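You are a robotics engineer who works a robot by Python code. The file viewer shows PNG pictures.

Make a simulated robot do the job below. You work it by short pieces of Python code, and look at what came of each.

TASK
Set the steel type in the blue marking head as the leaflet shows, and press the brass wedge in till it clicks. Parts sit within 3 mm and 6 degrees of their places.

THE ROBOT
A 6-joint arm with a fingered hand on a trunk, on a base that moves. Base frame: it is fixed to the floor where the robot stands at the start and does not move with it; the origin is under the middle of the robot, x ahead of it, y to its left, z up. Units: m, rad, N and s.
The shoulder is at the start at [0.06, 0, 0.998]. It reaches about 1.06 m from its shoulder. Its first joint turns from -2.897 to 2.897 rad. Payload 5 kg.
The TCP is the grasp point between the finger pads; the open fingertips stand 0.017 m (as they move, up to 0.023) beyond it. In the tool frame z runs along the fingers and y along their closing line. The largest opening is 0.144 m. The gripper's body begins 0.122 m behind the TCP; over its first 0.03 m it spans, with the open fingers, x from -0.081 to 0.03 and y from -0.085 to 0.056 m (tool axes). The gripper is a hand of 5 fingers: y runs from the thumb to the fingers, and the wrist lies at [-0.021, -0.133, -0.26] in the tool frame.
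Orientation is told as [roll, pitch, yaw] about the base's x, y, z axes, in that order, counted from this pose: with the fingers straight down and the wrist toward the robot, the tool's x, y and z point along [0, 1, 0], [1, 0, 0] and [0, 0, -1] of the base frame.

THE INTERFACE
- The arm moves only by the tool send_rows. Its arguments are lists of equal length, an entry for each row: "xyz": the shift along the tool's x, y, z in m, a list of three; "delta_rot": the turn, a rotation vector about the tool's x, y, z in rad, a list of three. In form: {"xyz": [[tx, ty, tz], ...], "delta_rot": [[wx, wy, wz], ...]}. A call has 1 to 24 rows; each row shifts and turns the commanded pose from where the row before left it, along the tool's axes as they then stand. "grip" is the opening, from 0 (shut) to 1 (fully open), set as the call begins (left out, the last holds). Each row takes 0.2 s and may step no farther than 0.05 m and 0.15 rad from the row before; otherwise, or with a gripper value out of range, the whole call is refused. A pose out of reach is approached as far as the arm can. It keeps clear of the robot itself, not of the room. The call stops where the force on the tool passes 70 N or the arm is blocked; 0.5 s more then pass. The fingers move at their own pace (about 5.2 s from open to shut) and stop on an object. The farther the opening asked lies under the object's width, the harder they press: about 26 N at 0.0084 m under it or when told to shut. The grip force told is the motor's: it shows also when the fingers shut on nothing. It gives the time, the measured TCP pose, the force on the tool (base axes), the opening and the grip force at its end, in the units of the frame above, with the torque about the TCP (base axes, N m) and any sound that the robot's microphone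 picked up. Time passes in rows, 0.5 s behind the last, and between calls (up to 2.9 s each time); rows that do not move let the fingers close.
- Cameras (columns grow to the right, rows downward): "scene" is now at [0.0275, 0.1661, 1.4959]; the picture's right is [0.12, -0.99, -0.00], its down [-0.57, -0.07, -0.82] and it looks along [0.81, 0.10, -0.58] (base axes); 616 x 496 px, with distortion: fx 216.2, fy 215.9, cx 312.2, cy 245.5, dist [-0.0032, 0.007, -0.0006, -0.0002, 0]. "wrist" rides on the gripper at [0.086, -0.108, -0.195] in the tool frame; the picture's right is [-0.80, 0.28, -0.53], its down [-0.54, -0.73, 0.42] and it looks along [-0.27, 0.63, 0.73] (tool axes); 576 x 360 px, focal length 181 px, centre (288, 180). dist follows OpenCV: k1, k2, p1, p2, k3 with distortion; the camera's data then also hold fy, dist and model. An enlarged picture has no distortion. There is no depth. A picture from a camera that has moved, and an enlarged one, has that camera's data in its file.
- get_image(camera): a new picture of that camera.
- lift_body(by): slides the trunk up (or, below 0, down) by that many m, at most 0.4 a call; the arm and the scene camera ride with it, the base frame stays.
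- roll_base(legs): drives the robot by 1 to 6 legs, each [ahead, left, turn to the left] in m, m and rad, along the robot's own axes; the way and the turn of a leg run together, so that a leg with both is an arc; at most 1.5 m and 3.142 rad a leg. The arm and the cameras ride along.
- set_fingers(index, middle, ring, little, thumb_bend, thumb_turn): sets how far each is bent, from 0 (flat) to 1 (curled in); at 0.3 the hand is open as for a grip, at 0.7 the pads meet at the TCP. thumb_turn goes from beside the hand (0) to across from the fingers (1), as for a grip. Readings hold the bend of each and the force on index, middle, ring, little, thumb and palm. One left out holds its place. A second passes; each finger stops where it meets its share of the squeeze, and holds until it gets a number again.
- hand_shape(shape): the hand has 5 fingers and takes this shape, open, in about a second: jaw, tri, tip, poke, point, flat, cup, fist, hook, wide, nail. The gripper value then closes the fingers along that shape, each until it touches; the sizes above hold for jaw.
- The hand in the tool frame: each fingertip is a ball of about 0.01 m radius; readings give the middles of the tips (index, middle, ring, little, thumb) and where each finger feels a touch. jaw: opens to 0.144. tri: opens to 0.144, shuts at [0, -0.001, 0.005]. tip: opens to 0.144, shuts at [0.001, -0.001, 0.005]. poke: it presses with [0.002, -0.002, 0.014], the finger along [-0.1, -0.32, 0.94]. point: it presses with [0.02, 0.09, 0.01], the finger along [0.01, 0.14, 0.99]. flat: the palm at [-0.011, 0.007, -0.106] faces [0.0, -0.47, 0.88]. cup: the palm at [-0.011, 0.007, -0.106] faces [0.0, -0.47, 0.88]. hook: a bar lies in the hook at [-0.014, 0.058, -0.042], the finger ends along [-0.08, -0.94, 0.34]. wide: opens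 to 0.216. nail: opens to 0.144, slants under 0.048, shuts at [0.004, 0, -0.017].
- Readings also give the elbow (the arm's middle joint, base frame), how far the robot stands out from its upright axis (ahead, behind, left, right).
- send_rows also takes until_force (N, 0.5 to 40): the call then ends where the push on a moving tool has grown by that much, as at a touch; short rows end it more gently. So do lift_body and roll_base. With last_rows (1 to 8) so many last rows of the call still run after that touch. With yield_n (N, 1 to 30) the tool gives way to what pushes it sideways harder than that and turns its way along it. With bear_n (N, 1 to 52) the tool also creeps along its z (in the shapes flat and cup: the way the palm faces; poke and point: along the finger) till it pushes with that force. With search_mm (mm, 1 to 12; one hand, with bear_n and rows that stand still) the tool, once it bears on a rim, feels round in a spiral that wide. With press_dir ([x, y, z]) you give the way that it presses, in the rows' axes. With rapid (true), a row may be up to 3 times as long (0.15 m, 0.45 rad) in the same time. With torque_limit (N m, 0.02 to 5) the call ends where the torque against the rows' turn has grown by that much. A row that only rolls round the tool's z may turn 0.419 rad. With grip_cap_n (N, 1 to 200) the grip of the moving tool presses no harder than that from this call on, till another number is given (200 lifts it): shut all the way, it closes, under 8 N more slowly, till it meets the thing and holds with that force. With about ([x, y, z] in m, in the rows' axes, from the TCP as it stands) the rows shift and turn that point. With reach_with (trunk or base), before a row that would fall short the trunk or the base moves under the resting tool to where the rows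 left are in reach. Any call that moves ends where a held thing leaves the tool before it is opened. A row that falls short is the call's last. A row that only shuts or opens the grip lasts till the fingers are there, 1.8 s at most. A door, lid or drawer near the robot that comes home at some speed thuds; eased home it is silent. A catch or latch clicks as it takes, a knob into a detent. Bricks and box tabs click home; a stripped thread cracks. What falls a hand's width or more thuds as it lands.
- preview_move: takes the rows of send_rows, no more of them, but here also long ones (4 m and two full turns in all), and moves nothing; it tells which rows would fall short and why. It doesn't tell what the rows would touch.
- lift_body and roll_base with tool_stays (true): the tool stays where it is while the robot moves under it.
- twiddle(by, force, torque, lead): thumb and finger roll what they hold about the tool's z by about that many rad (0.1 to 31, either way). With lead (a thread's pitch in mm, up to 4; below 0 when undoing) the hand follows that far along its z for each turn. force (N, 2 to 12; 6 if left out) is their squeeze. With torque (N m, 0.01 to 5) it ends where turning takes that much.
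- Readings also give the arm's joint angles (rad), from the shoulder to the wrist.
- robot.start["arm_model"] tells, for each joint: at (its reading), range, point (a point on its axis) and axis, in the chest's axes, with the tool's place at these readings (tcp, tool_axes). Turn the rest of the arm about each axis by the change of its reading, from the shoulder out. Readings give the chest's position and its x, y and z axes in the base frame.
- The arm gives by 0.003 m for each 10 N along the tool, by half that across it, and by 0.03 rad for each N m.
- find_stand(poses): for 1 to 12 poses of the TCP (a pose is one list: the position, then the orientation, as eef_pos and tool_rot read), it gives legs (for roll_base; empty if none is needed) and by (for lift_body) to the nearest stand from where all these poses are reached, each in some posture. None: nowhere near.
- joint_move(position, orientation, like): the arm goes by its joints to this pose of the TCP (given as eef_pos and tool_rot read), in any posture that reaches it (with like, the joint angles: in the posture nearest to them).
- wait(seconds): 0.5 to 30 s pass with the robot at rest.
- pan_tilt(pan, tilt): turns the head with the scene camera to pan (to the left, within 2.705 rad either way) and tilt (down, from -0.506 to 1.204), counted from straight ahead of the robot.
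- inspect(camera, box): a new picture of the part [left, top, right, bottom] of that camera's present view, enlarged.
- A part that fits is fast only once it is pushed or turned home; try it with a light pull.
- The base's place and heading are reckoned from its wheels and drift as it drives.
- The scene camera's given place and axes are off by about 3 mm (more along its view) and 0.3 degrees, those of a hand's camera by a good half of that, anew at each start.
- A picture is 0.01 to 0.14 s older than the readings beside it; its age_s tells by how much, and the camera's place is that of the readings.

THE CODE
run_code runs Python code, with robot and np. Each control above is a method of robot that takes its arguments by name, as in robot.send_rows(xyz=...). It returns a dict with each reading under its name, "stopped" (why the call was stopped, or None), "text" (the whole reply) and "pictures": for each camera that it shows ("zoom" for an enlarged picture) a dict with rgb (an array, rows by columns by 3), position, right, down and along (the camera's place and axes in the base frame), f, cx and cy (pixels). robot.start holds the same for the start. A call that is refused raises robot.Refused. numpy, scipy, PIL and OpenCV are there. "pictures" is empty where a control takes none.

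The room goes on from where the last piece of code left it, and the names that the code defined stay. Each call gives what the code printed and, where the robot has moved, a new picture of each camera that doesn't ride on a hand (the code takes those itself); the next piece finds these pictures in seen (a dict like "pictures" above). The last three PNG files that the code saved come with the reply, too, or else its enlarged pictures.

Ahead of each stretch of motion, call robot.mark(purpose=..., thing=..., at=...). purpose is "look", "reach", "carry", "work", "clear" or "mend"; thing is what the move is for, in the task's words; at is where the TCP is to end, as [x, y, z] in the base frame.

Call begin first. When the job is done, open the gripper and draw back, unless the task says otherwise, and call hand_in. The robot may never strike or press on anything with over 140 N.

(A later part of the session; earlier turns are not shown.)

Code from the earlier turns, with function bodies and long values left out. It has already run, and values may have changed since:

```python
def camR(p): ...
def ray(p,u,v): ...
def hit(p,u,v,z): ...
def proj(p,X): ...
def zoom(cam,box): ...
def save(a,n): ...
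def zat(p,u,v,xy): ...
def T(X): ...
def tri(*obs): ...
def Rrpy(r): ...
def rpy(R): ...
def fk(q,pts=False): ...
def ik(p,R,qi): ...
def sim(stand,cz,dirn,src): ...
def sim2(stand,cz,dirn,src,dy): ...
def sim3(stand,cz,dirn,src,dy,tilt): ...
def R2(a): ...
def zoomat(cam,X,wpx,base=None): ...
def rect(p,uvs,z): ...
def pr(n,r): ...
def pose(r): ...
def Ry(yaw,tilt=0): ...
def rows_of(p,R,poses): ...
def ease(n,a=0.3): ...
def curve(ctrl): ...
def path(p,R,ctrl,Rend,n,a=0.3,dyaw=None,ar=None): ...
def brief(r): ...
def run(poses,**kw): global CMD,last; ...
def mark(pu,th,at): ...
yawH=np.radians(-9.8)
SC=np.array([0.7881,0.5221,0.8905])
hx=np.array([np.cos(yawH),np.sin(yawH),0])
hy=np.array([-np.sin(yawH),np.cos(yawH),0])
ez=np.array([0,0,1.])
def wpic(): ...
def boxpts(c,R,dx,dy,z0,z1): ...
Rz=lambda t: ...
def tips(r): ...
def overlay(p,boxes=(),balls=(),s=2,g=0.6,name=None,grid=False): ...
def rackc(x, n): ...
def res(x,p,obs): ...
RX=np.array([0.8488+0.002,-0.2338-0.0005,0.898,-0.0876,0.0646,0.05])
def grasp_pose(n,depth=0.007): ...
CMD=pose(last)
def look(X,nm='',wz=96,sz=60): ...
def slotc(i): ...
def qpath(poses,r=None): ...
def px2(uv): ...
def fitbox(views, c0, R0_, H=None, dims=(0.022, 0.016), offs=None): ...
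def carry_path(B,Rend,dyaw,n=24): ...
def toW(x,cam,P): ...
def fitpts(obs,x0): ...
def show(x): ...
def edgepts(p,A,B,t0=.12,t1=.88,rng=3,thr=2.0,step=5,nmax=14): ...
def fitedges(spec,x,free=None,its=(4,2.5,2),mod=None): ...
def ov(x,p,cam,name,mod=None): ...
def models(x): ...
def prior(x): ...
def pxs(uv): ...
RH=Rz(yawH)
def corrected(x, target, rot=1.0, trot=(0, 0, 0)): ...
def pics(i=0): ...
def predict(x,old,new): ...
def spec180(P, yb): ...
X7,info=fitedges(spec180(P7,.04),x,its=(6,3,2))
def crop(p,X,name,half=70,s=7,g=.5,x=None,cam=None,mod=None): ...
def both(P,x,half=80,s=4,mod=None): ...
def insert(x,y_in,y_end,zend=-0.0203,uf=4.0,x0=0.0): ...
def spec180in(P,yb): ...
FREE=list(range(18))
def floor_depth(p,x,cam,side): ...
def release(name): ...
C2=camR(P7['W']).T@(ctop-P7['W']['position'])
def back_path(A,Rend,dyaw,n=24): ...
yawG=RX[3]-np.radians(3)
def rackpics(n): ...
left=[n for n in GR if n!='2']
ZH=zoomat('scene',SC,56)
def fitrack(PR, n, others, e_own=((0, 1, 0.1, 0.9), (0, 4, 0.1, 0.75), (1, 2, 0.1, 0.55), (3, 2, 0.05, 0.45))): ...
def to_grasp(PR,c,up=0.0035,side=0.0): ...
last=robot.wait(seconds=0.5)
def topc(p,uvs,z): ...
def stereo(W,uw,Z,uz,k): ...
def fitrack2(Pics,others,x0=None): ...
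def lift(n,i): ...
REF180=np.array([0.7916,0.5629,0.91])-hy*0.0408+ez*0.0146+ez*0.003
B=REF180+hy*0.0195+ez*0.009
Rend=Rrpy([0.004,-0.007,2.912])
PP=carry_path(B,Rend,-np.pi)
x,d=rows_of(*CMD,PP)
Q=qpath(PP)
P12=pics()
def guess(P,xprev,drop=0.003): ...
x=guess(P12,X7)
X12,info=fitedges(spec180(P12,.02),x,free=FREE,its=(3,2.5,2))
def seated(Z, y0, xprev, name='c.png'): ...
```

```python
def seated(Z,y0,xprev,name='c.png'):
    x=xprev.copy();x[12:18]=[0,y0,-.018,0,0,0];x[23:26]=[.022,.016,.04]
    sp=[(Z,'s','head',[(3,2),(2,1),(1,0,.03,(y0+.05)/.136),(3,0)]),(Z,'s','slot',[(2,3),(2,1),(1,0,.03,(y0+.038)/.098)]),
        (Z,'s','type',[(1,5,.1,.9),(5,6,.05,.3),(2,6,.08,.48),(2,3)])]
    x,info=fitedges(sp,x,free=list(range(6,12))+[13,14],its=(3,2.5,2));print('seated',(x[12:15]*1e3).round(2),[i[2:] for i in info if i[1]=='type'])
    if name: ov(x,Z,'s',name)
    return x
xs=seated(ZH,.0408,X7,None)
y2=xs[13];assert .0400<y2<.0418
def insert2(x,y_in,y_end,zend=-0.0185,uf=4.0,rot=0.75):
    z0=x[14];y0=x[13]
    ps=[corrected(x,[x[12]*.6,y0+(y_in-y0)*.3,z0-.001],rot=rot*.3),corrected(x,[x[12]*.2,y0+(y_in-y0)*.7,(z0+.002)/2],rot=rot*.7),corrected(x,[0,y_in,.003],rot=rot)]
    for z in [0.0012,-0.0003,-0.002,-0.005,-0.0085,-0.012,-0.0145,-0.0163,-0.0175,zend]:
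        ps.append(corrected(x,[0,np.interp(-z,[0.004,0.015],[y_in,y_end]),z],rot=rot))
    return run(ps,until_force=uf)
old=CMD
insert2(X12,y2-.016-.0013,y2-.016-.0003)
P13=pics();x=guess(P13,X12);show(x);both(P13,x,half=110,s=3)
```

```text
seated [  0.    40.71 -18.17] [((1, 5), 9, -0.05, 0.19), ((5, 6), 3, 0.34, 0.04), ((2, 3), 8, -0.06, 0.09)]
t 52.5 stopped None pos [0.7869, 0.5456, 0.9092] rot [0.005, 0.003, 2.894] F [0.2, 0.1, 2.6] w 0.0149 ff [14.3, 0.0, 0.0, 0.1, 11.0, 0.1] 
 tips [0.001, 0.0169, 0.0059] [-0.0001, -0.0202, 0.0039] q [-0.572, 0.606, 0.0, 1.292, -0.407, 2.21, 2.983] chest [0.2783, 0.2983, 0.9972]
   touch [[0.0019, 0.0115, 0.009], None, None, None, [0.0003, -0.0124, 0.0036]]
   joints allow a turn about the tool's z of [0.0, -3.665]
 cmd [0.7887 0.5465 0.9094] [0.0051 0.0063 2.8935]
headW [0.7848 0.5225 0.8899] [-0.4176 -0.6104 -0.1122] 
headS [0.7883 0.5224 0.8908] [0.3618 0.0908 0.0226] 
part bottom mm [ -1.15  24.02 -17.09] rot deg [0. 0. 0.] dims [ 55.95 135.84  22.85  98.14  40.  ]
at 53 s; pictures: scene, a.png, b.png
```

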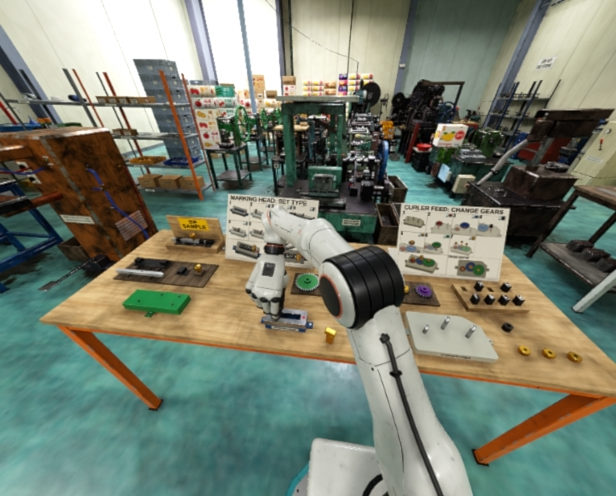

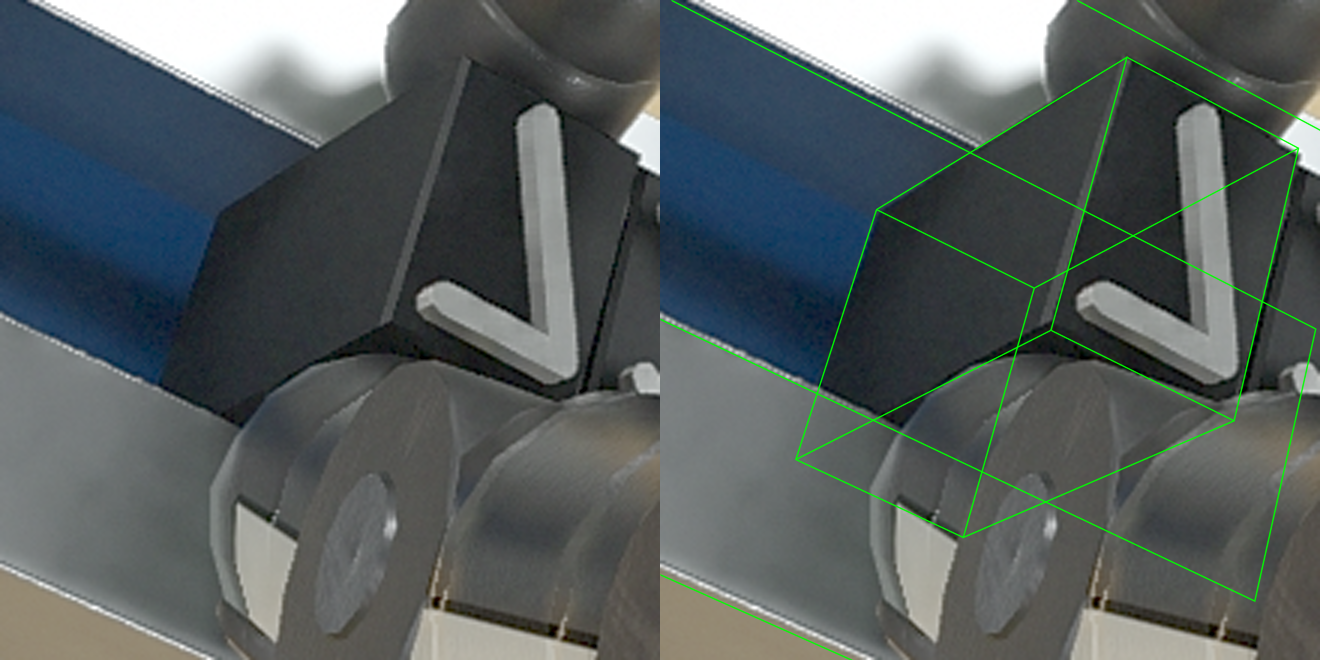

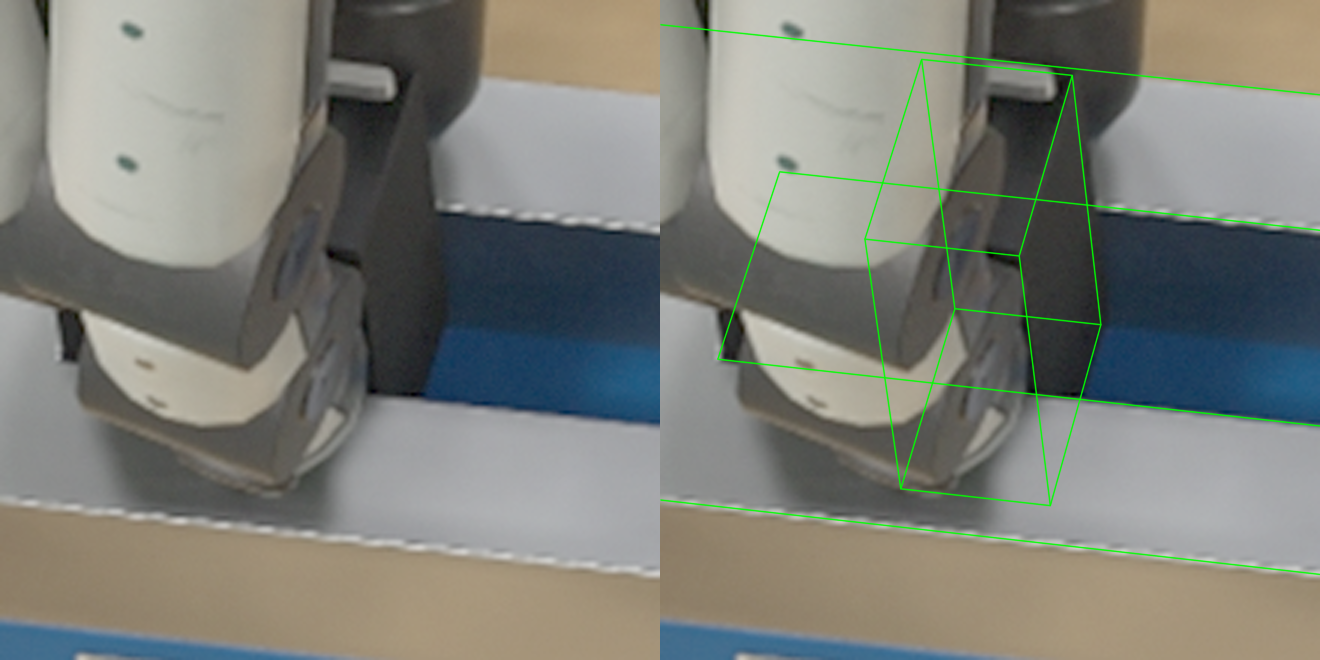

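```python
X13,info=fitedges(spec180in(P13,.024),x,free=FREE,its=(4,2.5,2));show(X13);print([i for i in info if i[1]=='type'])
```

```text
headW [0.7844 0.5222 0.8904] [-0.0519  0.0473 -0.1858] 
headS [0.7881 0.5223 0.891 ] [ 0.0408  0.0881 -0.2159] 
part bottom mm [  0.13  23.67 -16.47] rot deg [-0.47 -0.49 -1.59] dims [ 55.95 135.84  22.85  98.14  40.  ]
[('w', 'type', (2, 3), 6, 0.5, 0.83), ('w', 'type', (2, 1), 14, -0.25, 0.05), ('w', 'type', (2, 6), 10, 0.72, 0.62), ('w', 'type', (6, 5), 7, -0.25, 0.21), ('w', 'type', (1, 5), 8, -0.21, 1.05), ('w', 'type', (3, 0), 12, 0.24, 0.29), ('s', 'type', (1, 5), 6, -0.4, 0.36), ('s', 'type', (5, 6), 3, 0.23, 0.06), ('s', 'type', (2, 6), 3, 0.58, 0.73), ('s', 'type', (1, 2), 6, -0.11, 0.13)]
at 53 s; pictures: none, as the robot has not moved
```

```python
def nudge(d,up=0.0003):
    p,R=CMD;return run([(p+hy*d*.55+ez*up,R),(p+hy*d+ez*up,R)])
def release(name,g=0.25):
    p,R=CMD;mark('clear',name,p+ez*0.035)
    return run([(p,R)]*2+path(p,R,[p+ez*0.02,p+ez*0.035],R,5),grip=g,grip_cap_n=200)
nudge(0.0011);REL7=CMD
release('steel type 7');print(last['fingertips'])
P14=pics();overlay(P14['Wh'],name='a.png');overlay(P14['Zh'],name='b.png',g=.8);
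```

```text
t 53.1 stopped None pos [0.7869, 0.548, 0.9092] rot [0.005, 0.001, 2.894] F [-1.0, 0.0, 0.4] w 0.0152 ff [12.8, 0.0, 0.1, 0.0, 11.3, 0.0] 
 tips [0.0026, 0.0168, 0.0059] [-0.0004, -0.0204, 0.004] q [-0.574, 0.609, 0.0, 1.288, -0.408, 2.213, 2.983] chest [0.2783, 0.2984, 0.9971]
   touch [[0.0022, 0.0109, 0.0064], None, None, None, [-0.0007, -0.0117, 0.0039]]
   joints allow a turn about the tool's z of [0.0, -3.665]
 cmd [0.7889 0.5476 0.9097] [0.0051 0.0063 2.8935]
t 55.6 stopped None pos [0.7873, 0.5474, 0.9442] rot [0.003, 0.005, 2.896] F [0.0, -0.7, 0.4] w 0.0365 ff [0.0, 0.0, 0.0, 0.0, 0.0, 0.0] 
 tips [-0.0004, 0.0291, 0.0061] [-0.0011, -0.0299, 0.0036] q [-0.574, 0.585, 0.0, 1.239, -0.475, 2.323, 2.937] chest [0.2784, 0.2983, 0.9971]
   joints allow a turn about the tool's z of [0.0, -3.665]
 cmd [0.7889 0.5476 0.9447] [0.0051 0.0063 2.8935]
[[-0.0004, 0.0291, 0.0061], [-0.0115, -0.0054, -0.0676], [-0.0361, -0.0102, -0.0787], [-0.0521, -0.012, -0.0881], [-0.0011, -0.0299, 0.0036]]
at 56 s; pictures: scene, a.png, b.png
```

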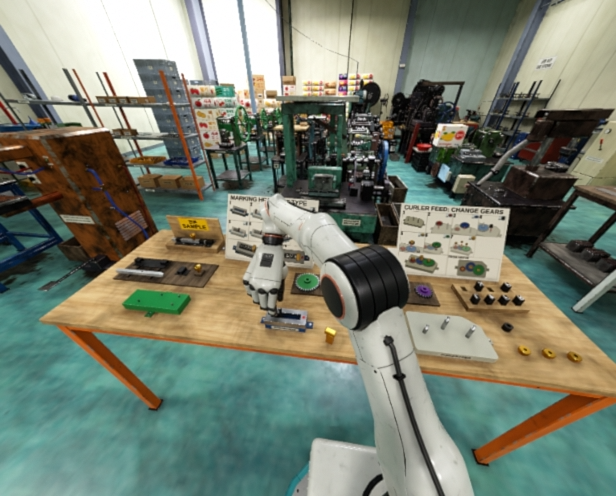

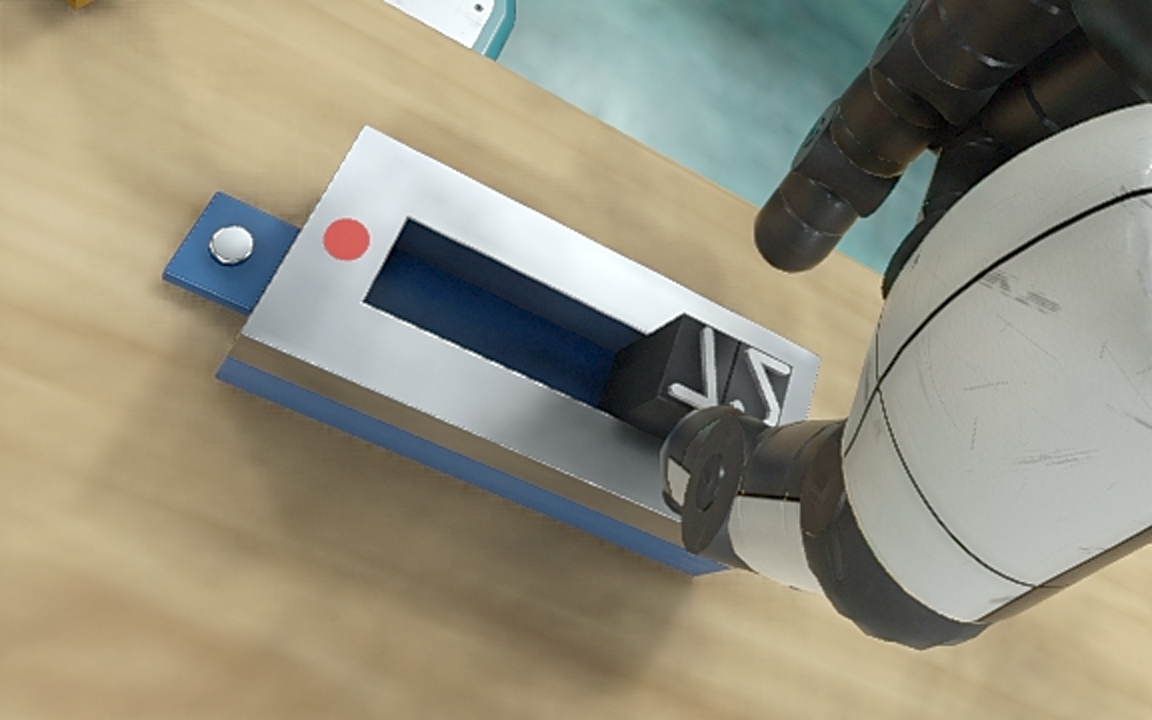

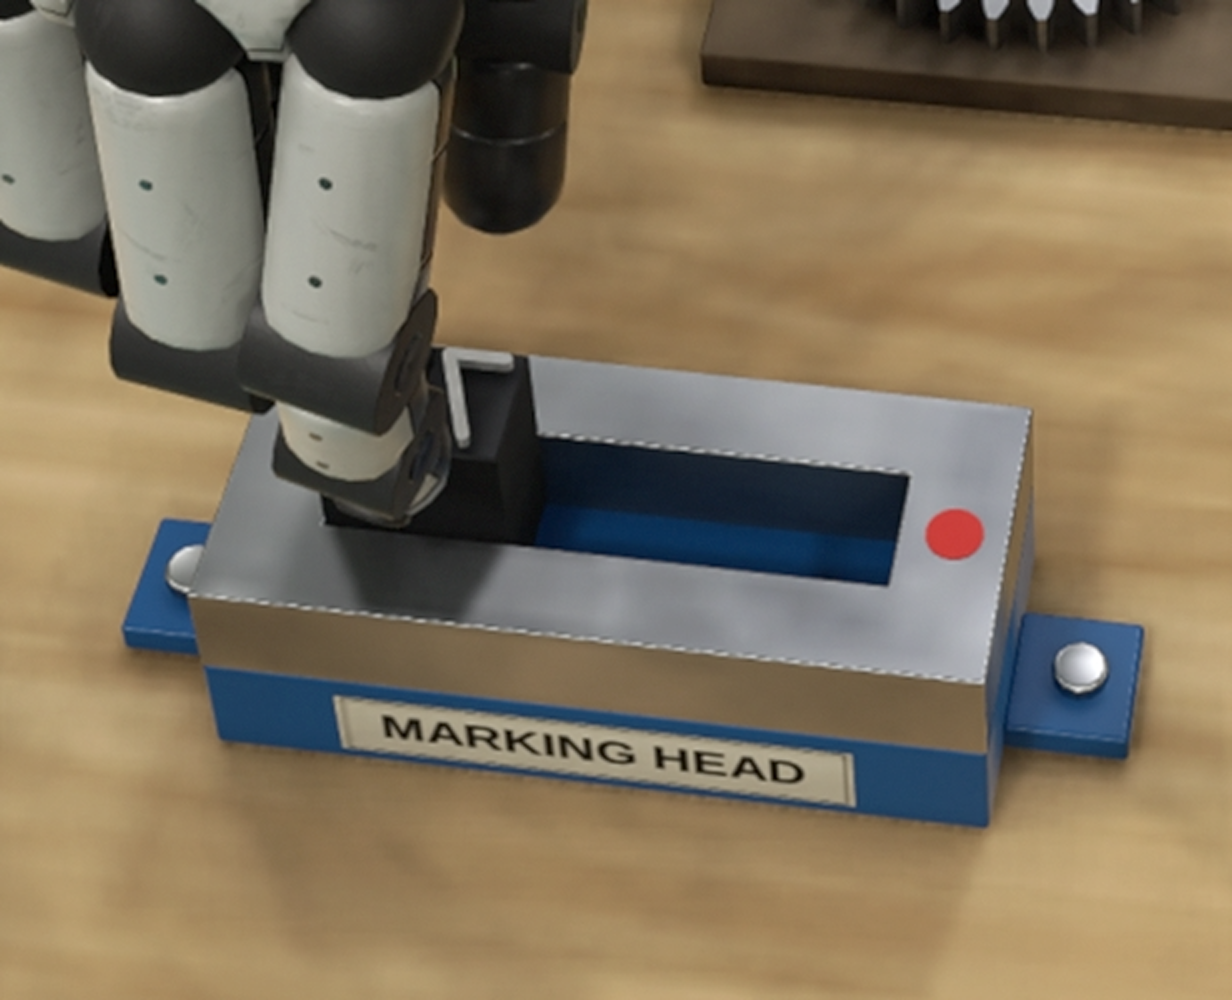

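```python
RW=np.array([0.8497,-0.2338,0.8985,-0.0885,0.0646,0.05])  # rack as the wrist camera sees it
G7=np.array([0.8909,-0.1632,0.8971])
def goto_rack(n,dyaw):
    A=G7+rackc(RW,n)-rackc(RW,'7')+[0.0006,0.0004,0];g=A.copy();A[2]=0.934
    mark('reach','steel type '+n,g)
    PP=back_path(A,Ry(yawG),dyaw)
    x,d=rows_of(*CMD,PP);print(np.linalg.norm(x,axis=1).max(),np.linalg.norm(d,axis=1).max())
    Q=qpath(PP);print(Q.min(0),Q.max(0));assert Q[:,5].max()<2.8 and Q[:,7].max()<1e-3
    run(PP);print(last['fingertips'])
    return rackpics(n)
PR=goto_rack('4',np.pi)
left.remove('7')
bx=[boxpts(rackc(RW,n),Rz(RW[3]),.022,.016,0,-.03) for n in left]
overlay(PR['W'],bx,name='a.png');overlay(PR['Wb'],bx,name='b.png')
ZH=zoomat('scene',SC,56);xs=seated(ZH,.0247,X7)
```

```text
0.042389216315477 0.14715816211818344
[-0.593  -0.0429  0.      1.2211 -1.1938  0.6644 -1.4023  0.    ] [0.7848 0.5855 0.     1.9497 0.3399 2.5968 2.8876 0.    ]
t 61.4 stopped None pos [0.8221, -0.2075, 0.9352] rot [-0.005, 0.001, -0.142] F [0.7, 0.1, -0.1] w 0.0365 ff [0.0, 0.0, 0.1, 0.0, 0.0, 0.1] 
 tips [-0.0004, 0.0291, 0.0061] [-0.0011, -0.0299, 0.0036] q [0.778, 0.501, 0.0, 1.395, 0.337, 1.005, -1.393] chest [0.2781, 0.295, 0.9978]
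   joints allow a turn about the tool's z of [2.618, -1.047]
 cmd [ 0.8227 -0.2069  0.934 ] [ 0.    0.   -0.14]
[[-0.0004, 0.0291, 0.0061], [-0.0115, -0.0054, -0.0676], [-0.0361, -0.0102, -0.0787], [-0.0521, -0.012, -0.0881], [-0.0011, -0.0299, 0.0036]]
seated [  0.    24.63 -18.12] [((1, 5), 11, -0.02, 0.47), ((5, 6), 3, 0.47, 0.07), ((2, 3), 8, -0.05, 0.09)]
at 61 s; pictures: scene, a.png, b.png, c.png
```

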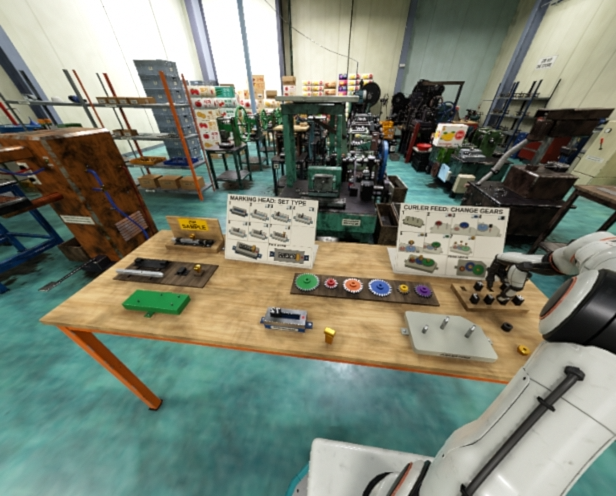

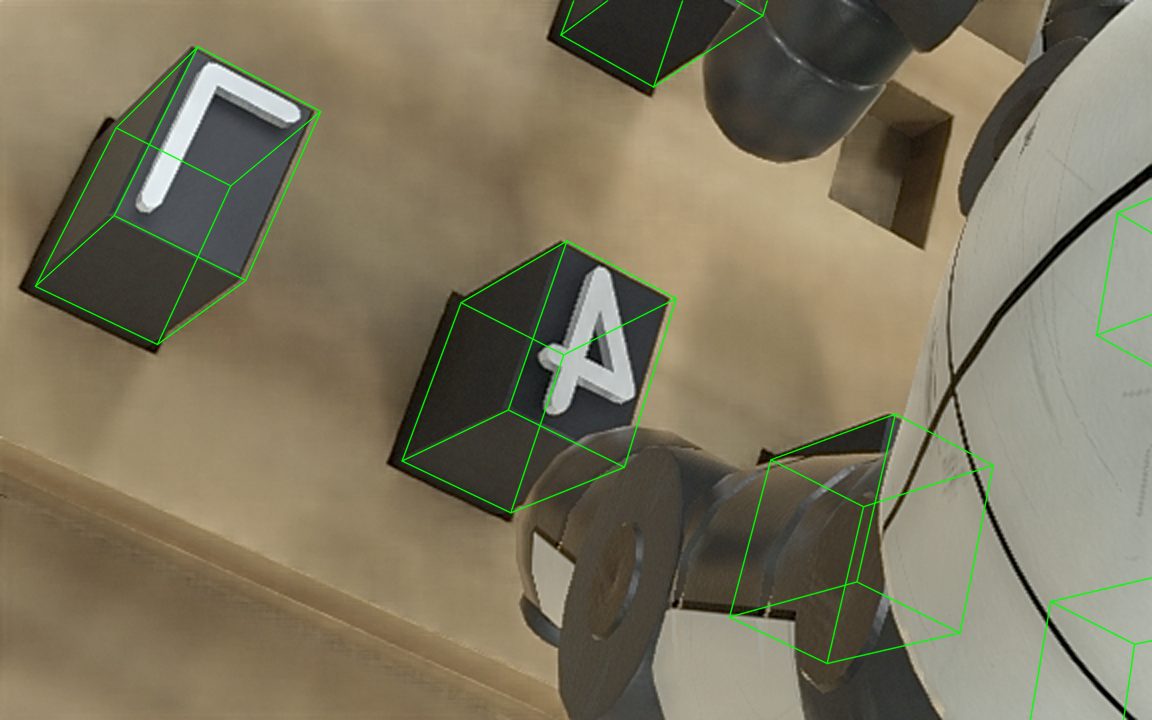

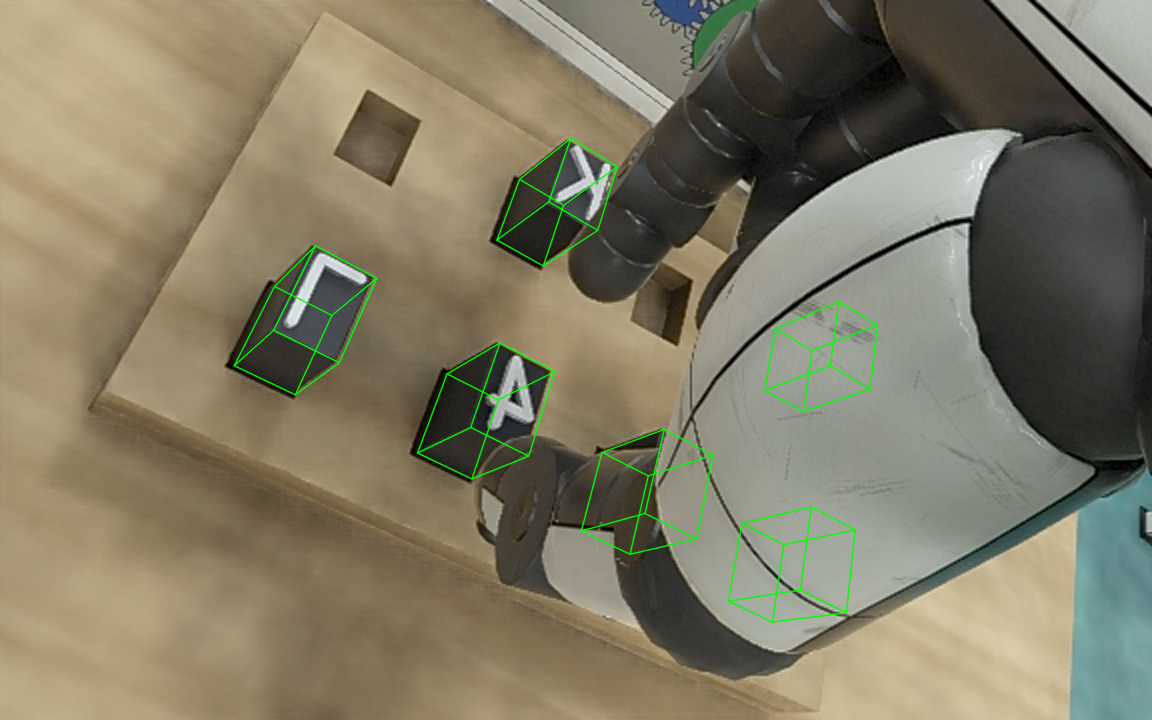

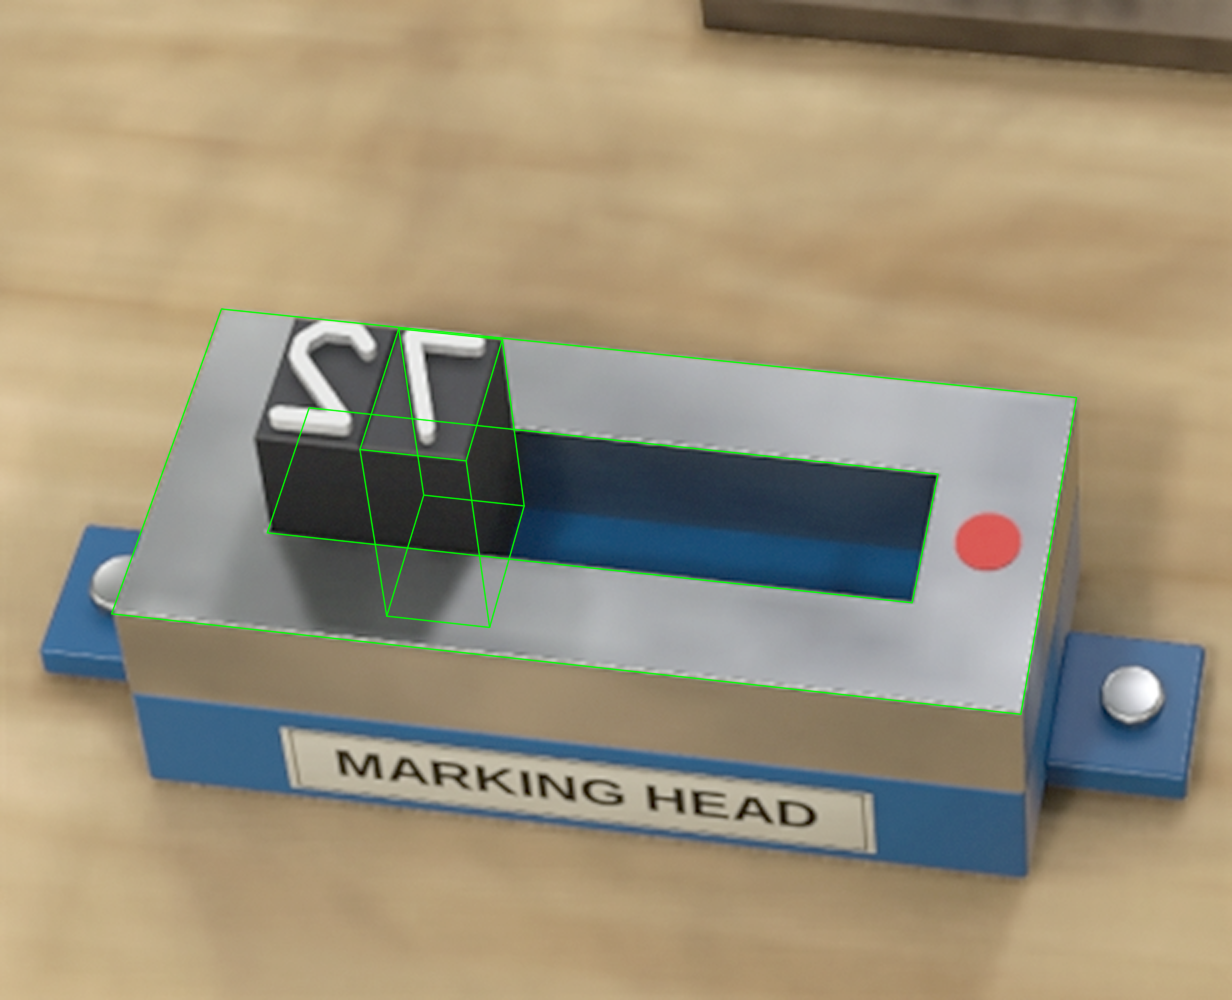

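```python
y7=xs[13]
def descend(PR,n,others):
    rx=fitrack2([PR['W'],PR['Wb']],others,RW)
    dg=to_grasp(PR,rackc(rx,n),up=0.0033);print('dg',dg)
    assert np.linalg.norm(dg[:2])<0.005 and -0.041<dg[2]<-0.034
    g=CMD[0]+dg
    run(path(*CMD,[g+ez*0.02,g],CMD[1],7))
    PG=rackpics(n)
    rx=fitrack2([PG['W'],PG['Wb']],others,rx)
    dg=to_grasp(PG,rackc(rx,n),up=0.0033);print('left over',dg)
    overlay(PG['W'],[boxpts(rackc(rx,m),Rz(rx[3]),.022,.016,0,-.03) for m in others],tips(last),name='a.png')
    return dg
def close(dg):
    assert np.linalg.norm(dg)<0.0025 and abs(last['fingertips'][0][0])<0.003
    p,R=CMD
    if np.linalg.norm(dg)<0.0008: dg=dg*0
    run([(p+dg*0.8,R)]*4,grip=0.0,grip_cap_n=12)
    W,Z=look(CMD[0]-ez*0.008);overlay(W,name='b.png');overlay(Z,name='c.png')
dg=descend(PR,'4',['L','4'])
close(dg)
```

```text
[ 0.85   -0.233   0.898  -0.0813  0.0216  0.0161] 0.14876242776585305
dg [-0.0005  0.0007 -0.0364]
t 63.1 stopped None pos [0.8207, -0.2058, 0.8968] rot [-0.001, 0.005, -0.143] F [0.3, 0.0, 0.3] w 0.0365 ff [0.0, 0.0, 0.1, 0.0, 0.0, 0.0] 
 tips [-0.0004, 0.0291, 0.0061] [-0.0011, -0.0299, 0.0036] q [0.78, 0.529, 0.0, 1.443, 0.396, 0.937, -1.429] chest [0.2782, 0.2949, 0.9978]
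   joints allow a turn about the tool's z of [0.524, -1.047]
 cmd [ 0.8223 -0.2062  0.8976] [ 0.    0.   -0.14]
[ 0.8505 -0.2341  0.8994 -0.0856  0.0219  0.0161] 0.16203966820482968
left over [ 0.0002 -0.0002 -0.0003]
t 65.2 stopped None pos [0.8206, -0.2056, 0.8968] rot [-0.003, 0.003, -0.143] F [0.7, 0.0, -0.3] w 0.0166 ff [11.7, 0.0, 0.0, 0.0, 11.1, 0.1] 
 tips [0.0016, 0.0173, 0.0059] [-0.0004, -0.022, 0.0042] q [0.78, 0.527, 0.0, 1.445, 0.398, 0.935, -1.429] chest [0.2783, 0.2948, 0.9978]
   mean force [0.43, -0.02, 0.03]
   touch [[0.001, 0.01, 0.005], None, None, None, [0.0006, -0.0119, 0.0035]]
   joints allow a turn about the tool's z of [0.524, -1.047]
 cmd [ 0.8223 -0.2062  0.8976] [ 0.    0.   -0.14]
at 65 s; pictures: scene, a.png, b.png, c.png
```

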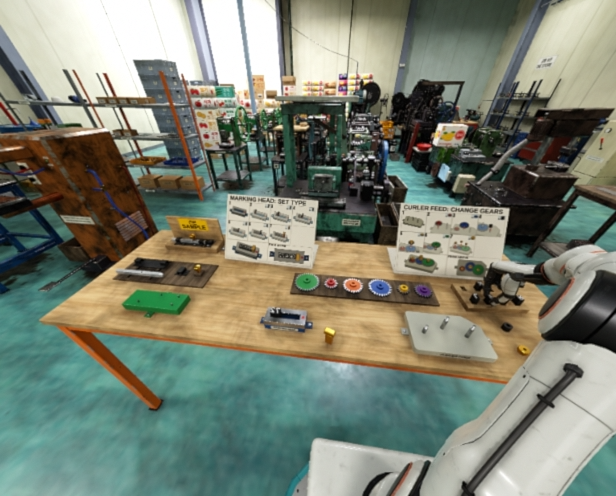

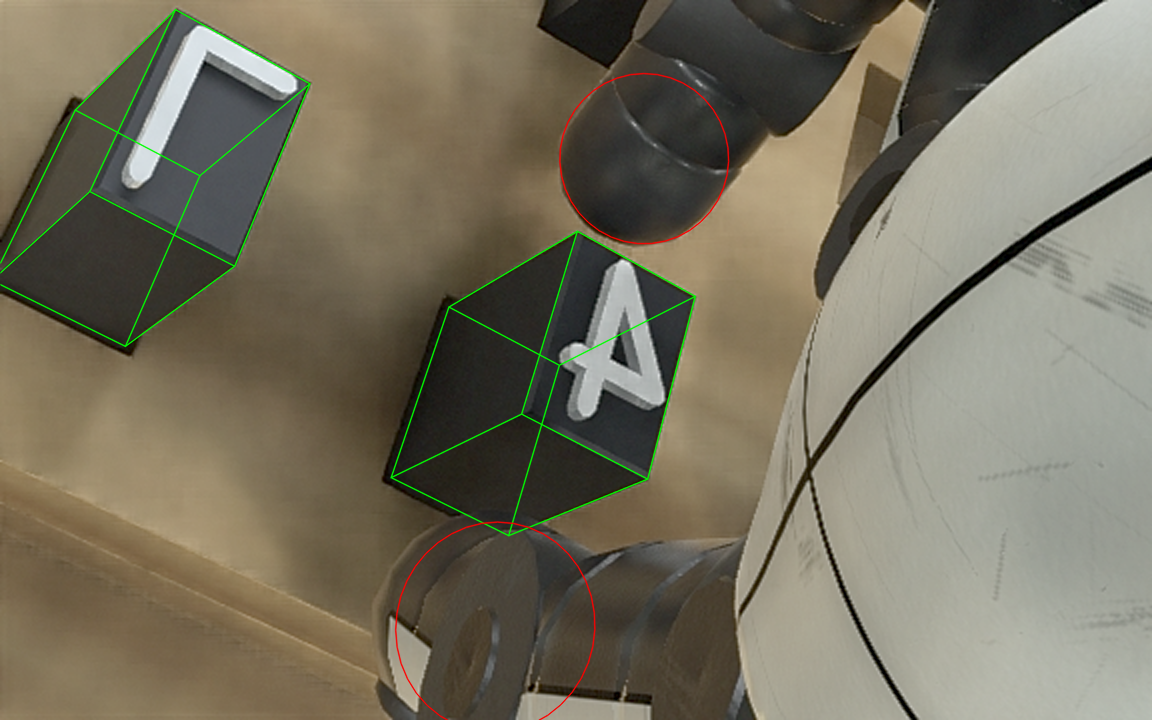

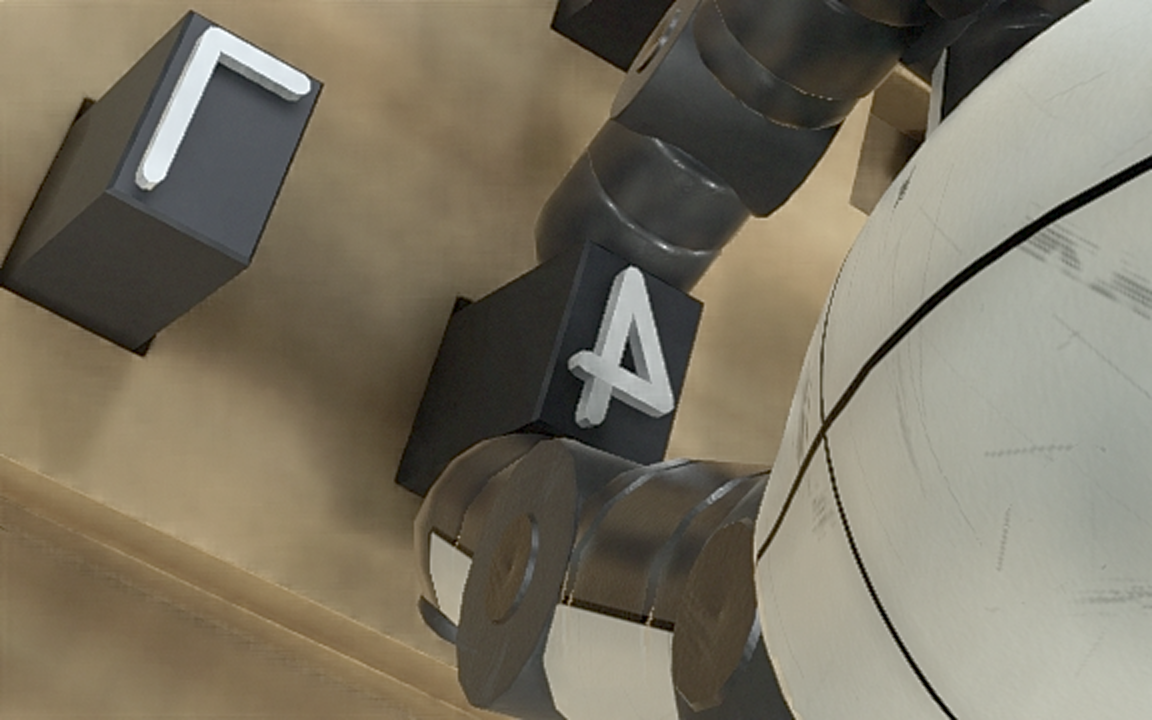

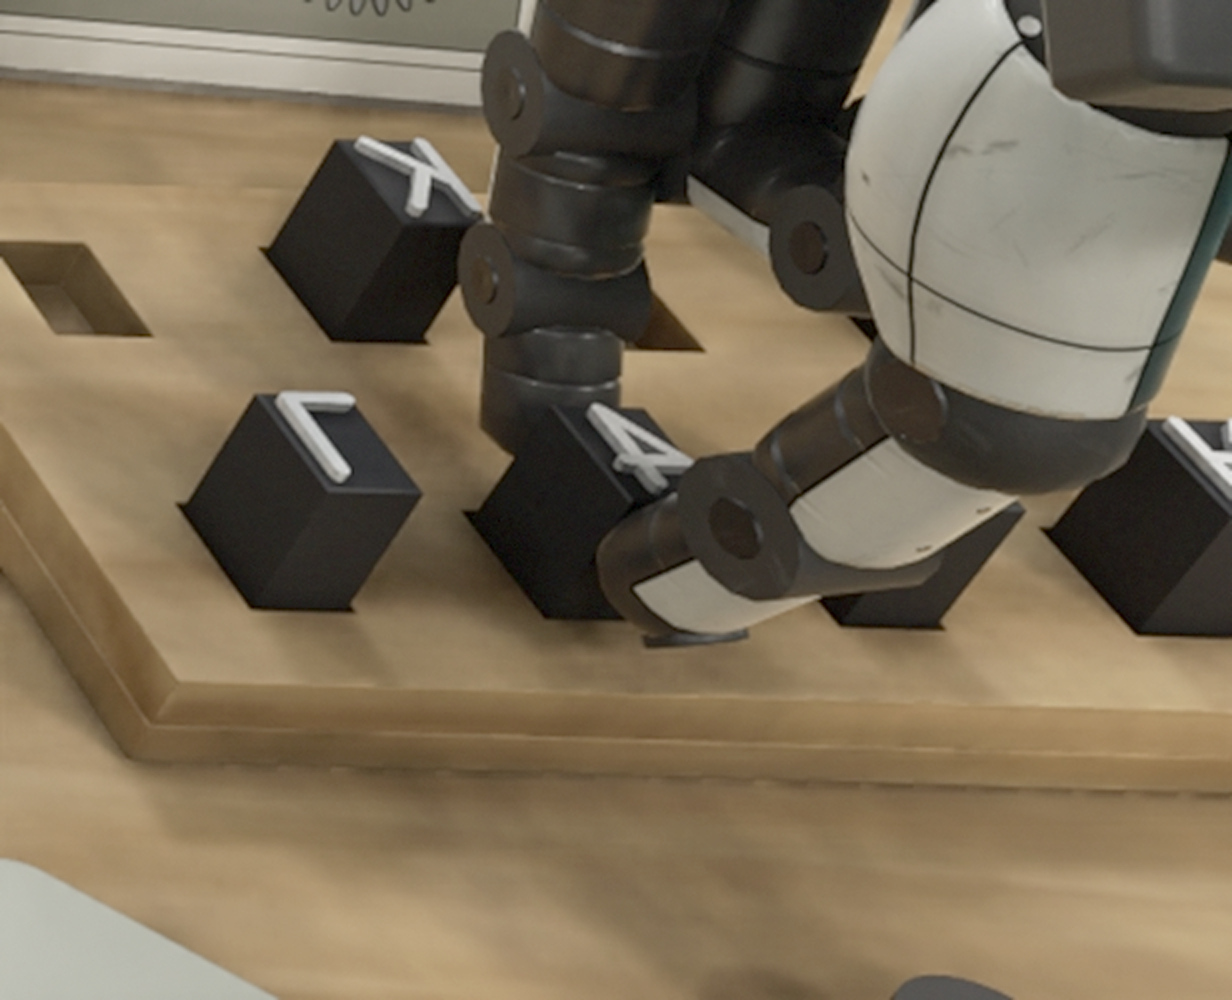

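```python
G4=CMD[0].copy()
W15,Z15=lift('4',2)
B=np.array([0.7848,0.5224,0.89])+hx*0.004+hy*0.001+ez*(0.039+0.014)
Rend=Ry(yawH-np.radians(3.3))
PP=carry_path(B,Rend,0.,n=22)
x,d=rows_of(*CMD,PP);print(np.linalg.norm(x,axis=1).max(),np.linalg.norm(d,axis=1).max())
Q=qpath(PP);print(Q.min(0),Q.max(0))
```

```text
t 67.2 stopped None pos [0.8128, -0.2058, 0.9695] rot [-0.003, 0.003, -0.143] F [-0.5, -0.6, -0.7] w 0.0165 ff [11.5, 0.0, 0.0, 0.0, 11.5, 0.0] 
 tips [0.0016, 0.0173, 0.0059] [-0.0004, -0.022, 0.0042] q [0.791, 0.463, 0.0, 1.365, 0.284, 1.084, -1.377] chest [0.2781, 0.2949, 0.9978]
   touch [[0.0005, 0.0102, 0.0065], None, None, None, [0.001, -0.0122, 0.0036]]
   joints allow a turn about the tool's z of [2.443, -0.873]
 cmd [ 0.8144 -0.2049  0.9676] [ 0.    0.   -0.14]
0.044661190173717204 0.005749277793510991
[-0.8359 -0.3855  0.      1.3829 -0.9599  0.7587 -1.3826  0.    ] [0.7893 0.451  0.     2.2461 0.2993 1.0798 1.0763 0.    ]
at 67 s; pictures: scene, a.png, b.png
```

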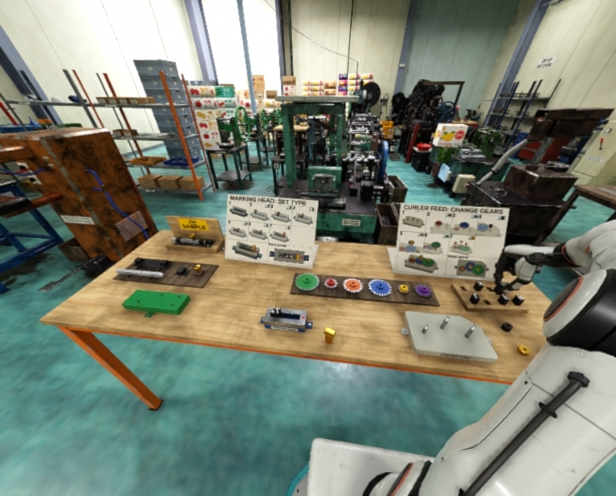

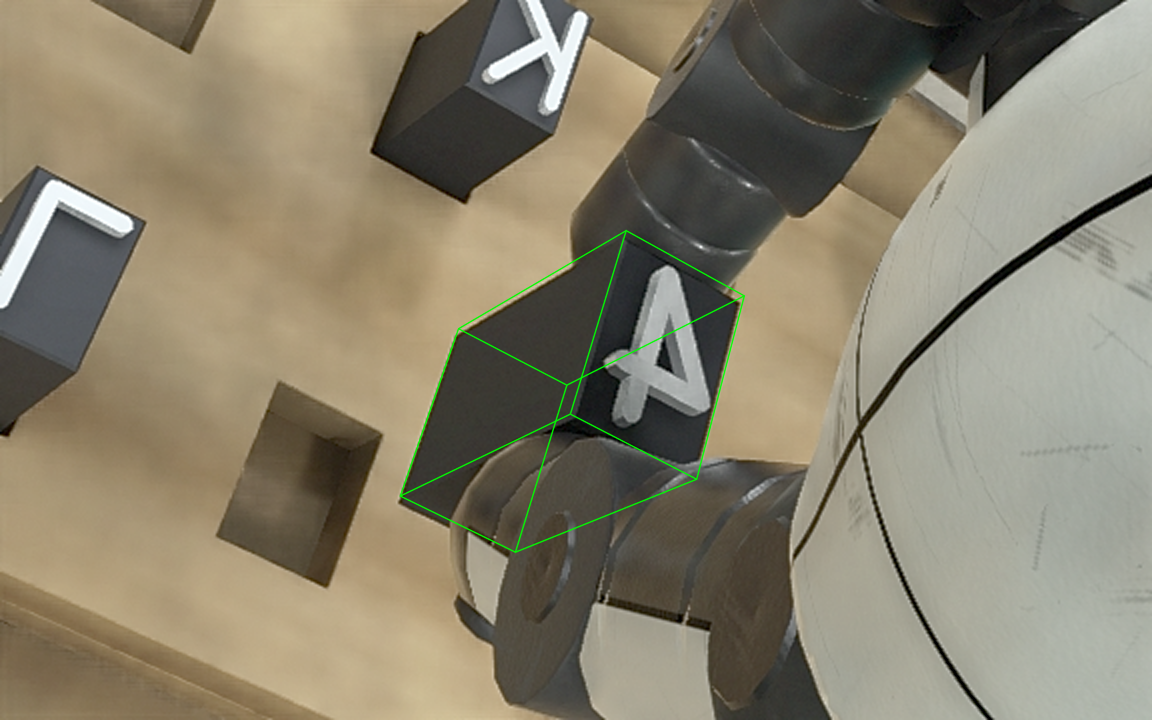

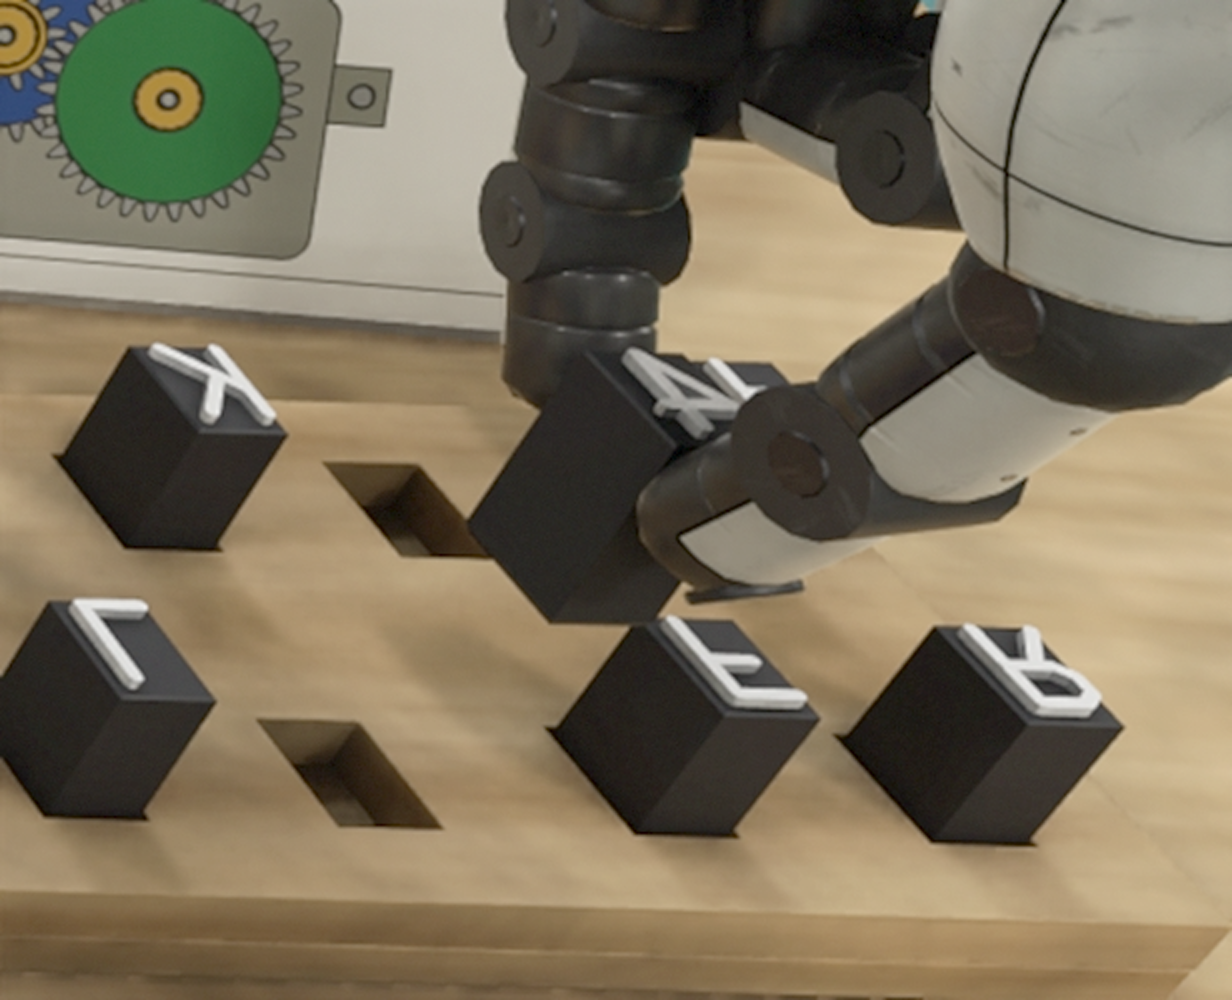

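```python
B=np.array([0.7848,0.5224,0.89])+hx*0.003-hy*0.002+ez*(0.039+0.014)
run(carry_path(B,Rend,0.,n=22))
P16=pics()
x=guess(P16,X12);show(x)
ov(x,P16['W'],'w','a.png');ov(x,P16['Wh'],'w','b.png');ov(x,P16['Z'],'s','c.png')
```

```text
t 72.5 stopped None pos [0.7861, 0.5199, 0.9428] rot [-0.002, 0.004, -0.225] F [0.3, 0.0, -1.2] w 0.0166 ff [12.2, 0.0, 0.0, 0.0, 12.2, 0.0] 
 tips [0.0016, 0.0173, 0.0059] [0.0002, -0.0192, 0.0038] q [-0.827, -0.073, 0.0, 2.11, -0.948, 0.923, 1.059] chest [0.2782, 0.2988, 0.9981]
   touch [[0.0009, 0.0102, 0.0054], None, None, None, [0.0009, -0.0124, 0.004]]
   joints allow a turn about the tool's z of [3.142, -0.524]
 cmd [0.7874 0.5199 0.943 ] [ 0.      0.     -0.2286]
headW [0.7848 0.5225 0.8899] [-0.4176 -0.6104 -0.1122] 
headS [0.7883 0.5224 0.8908] [0.3618 0.0908 0.0226] 
part bottom mm [-1.12 -1.37 15.45] rot deg [0. 0. 0.] dims [ 55.95 135.84  22.85  98.14  40.  ]
at 73 s; pictures: scene, a.png, b.png, c.png
```

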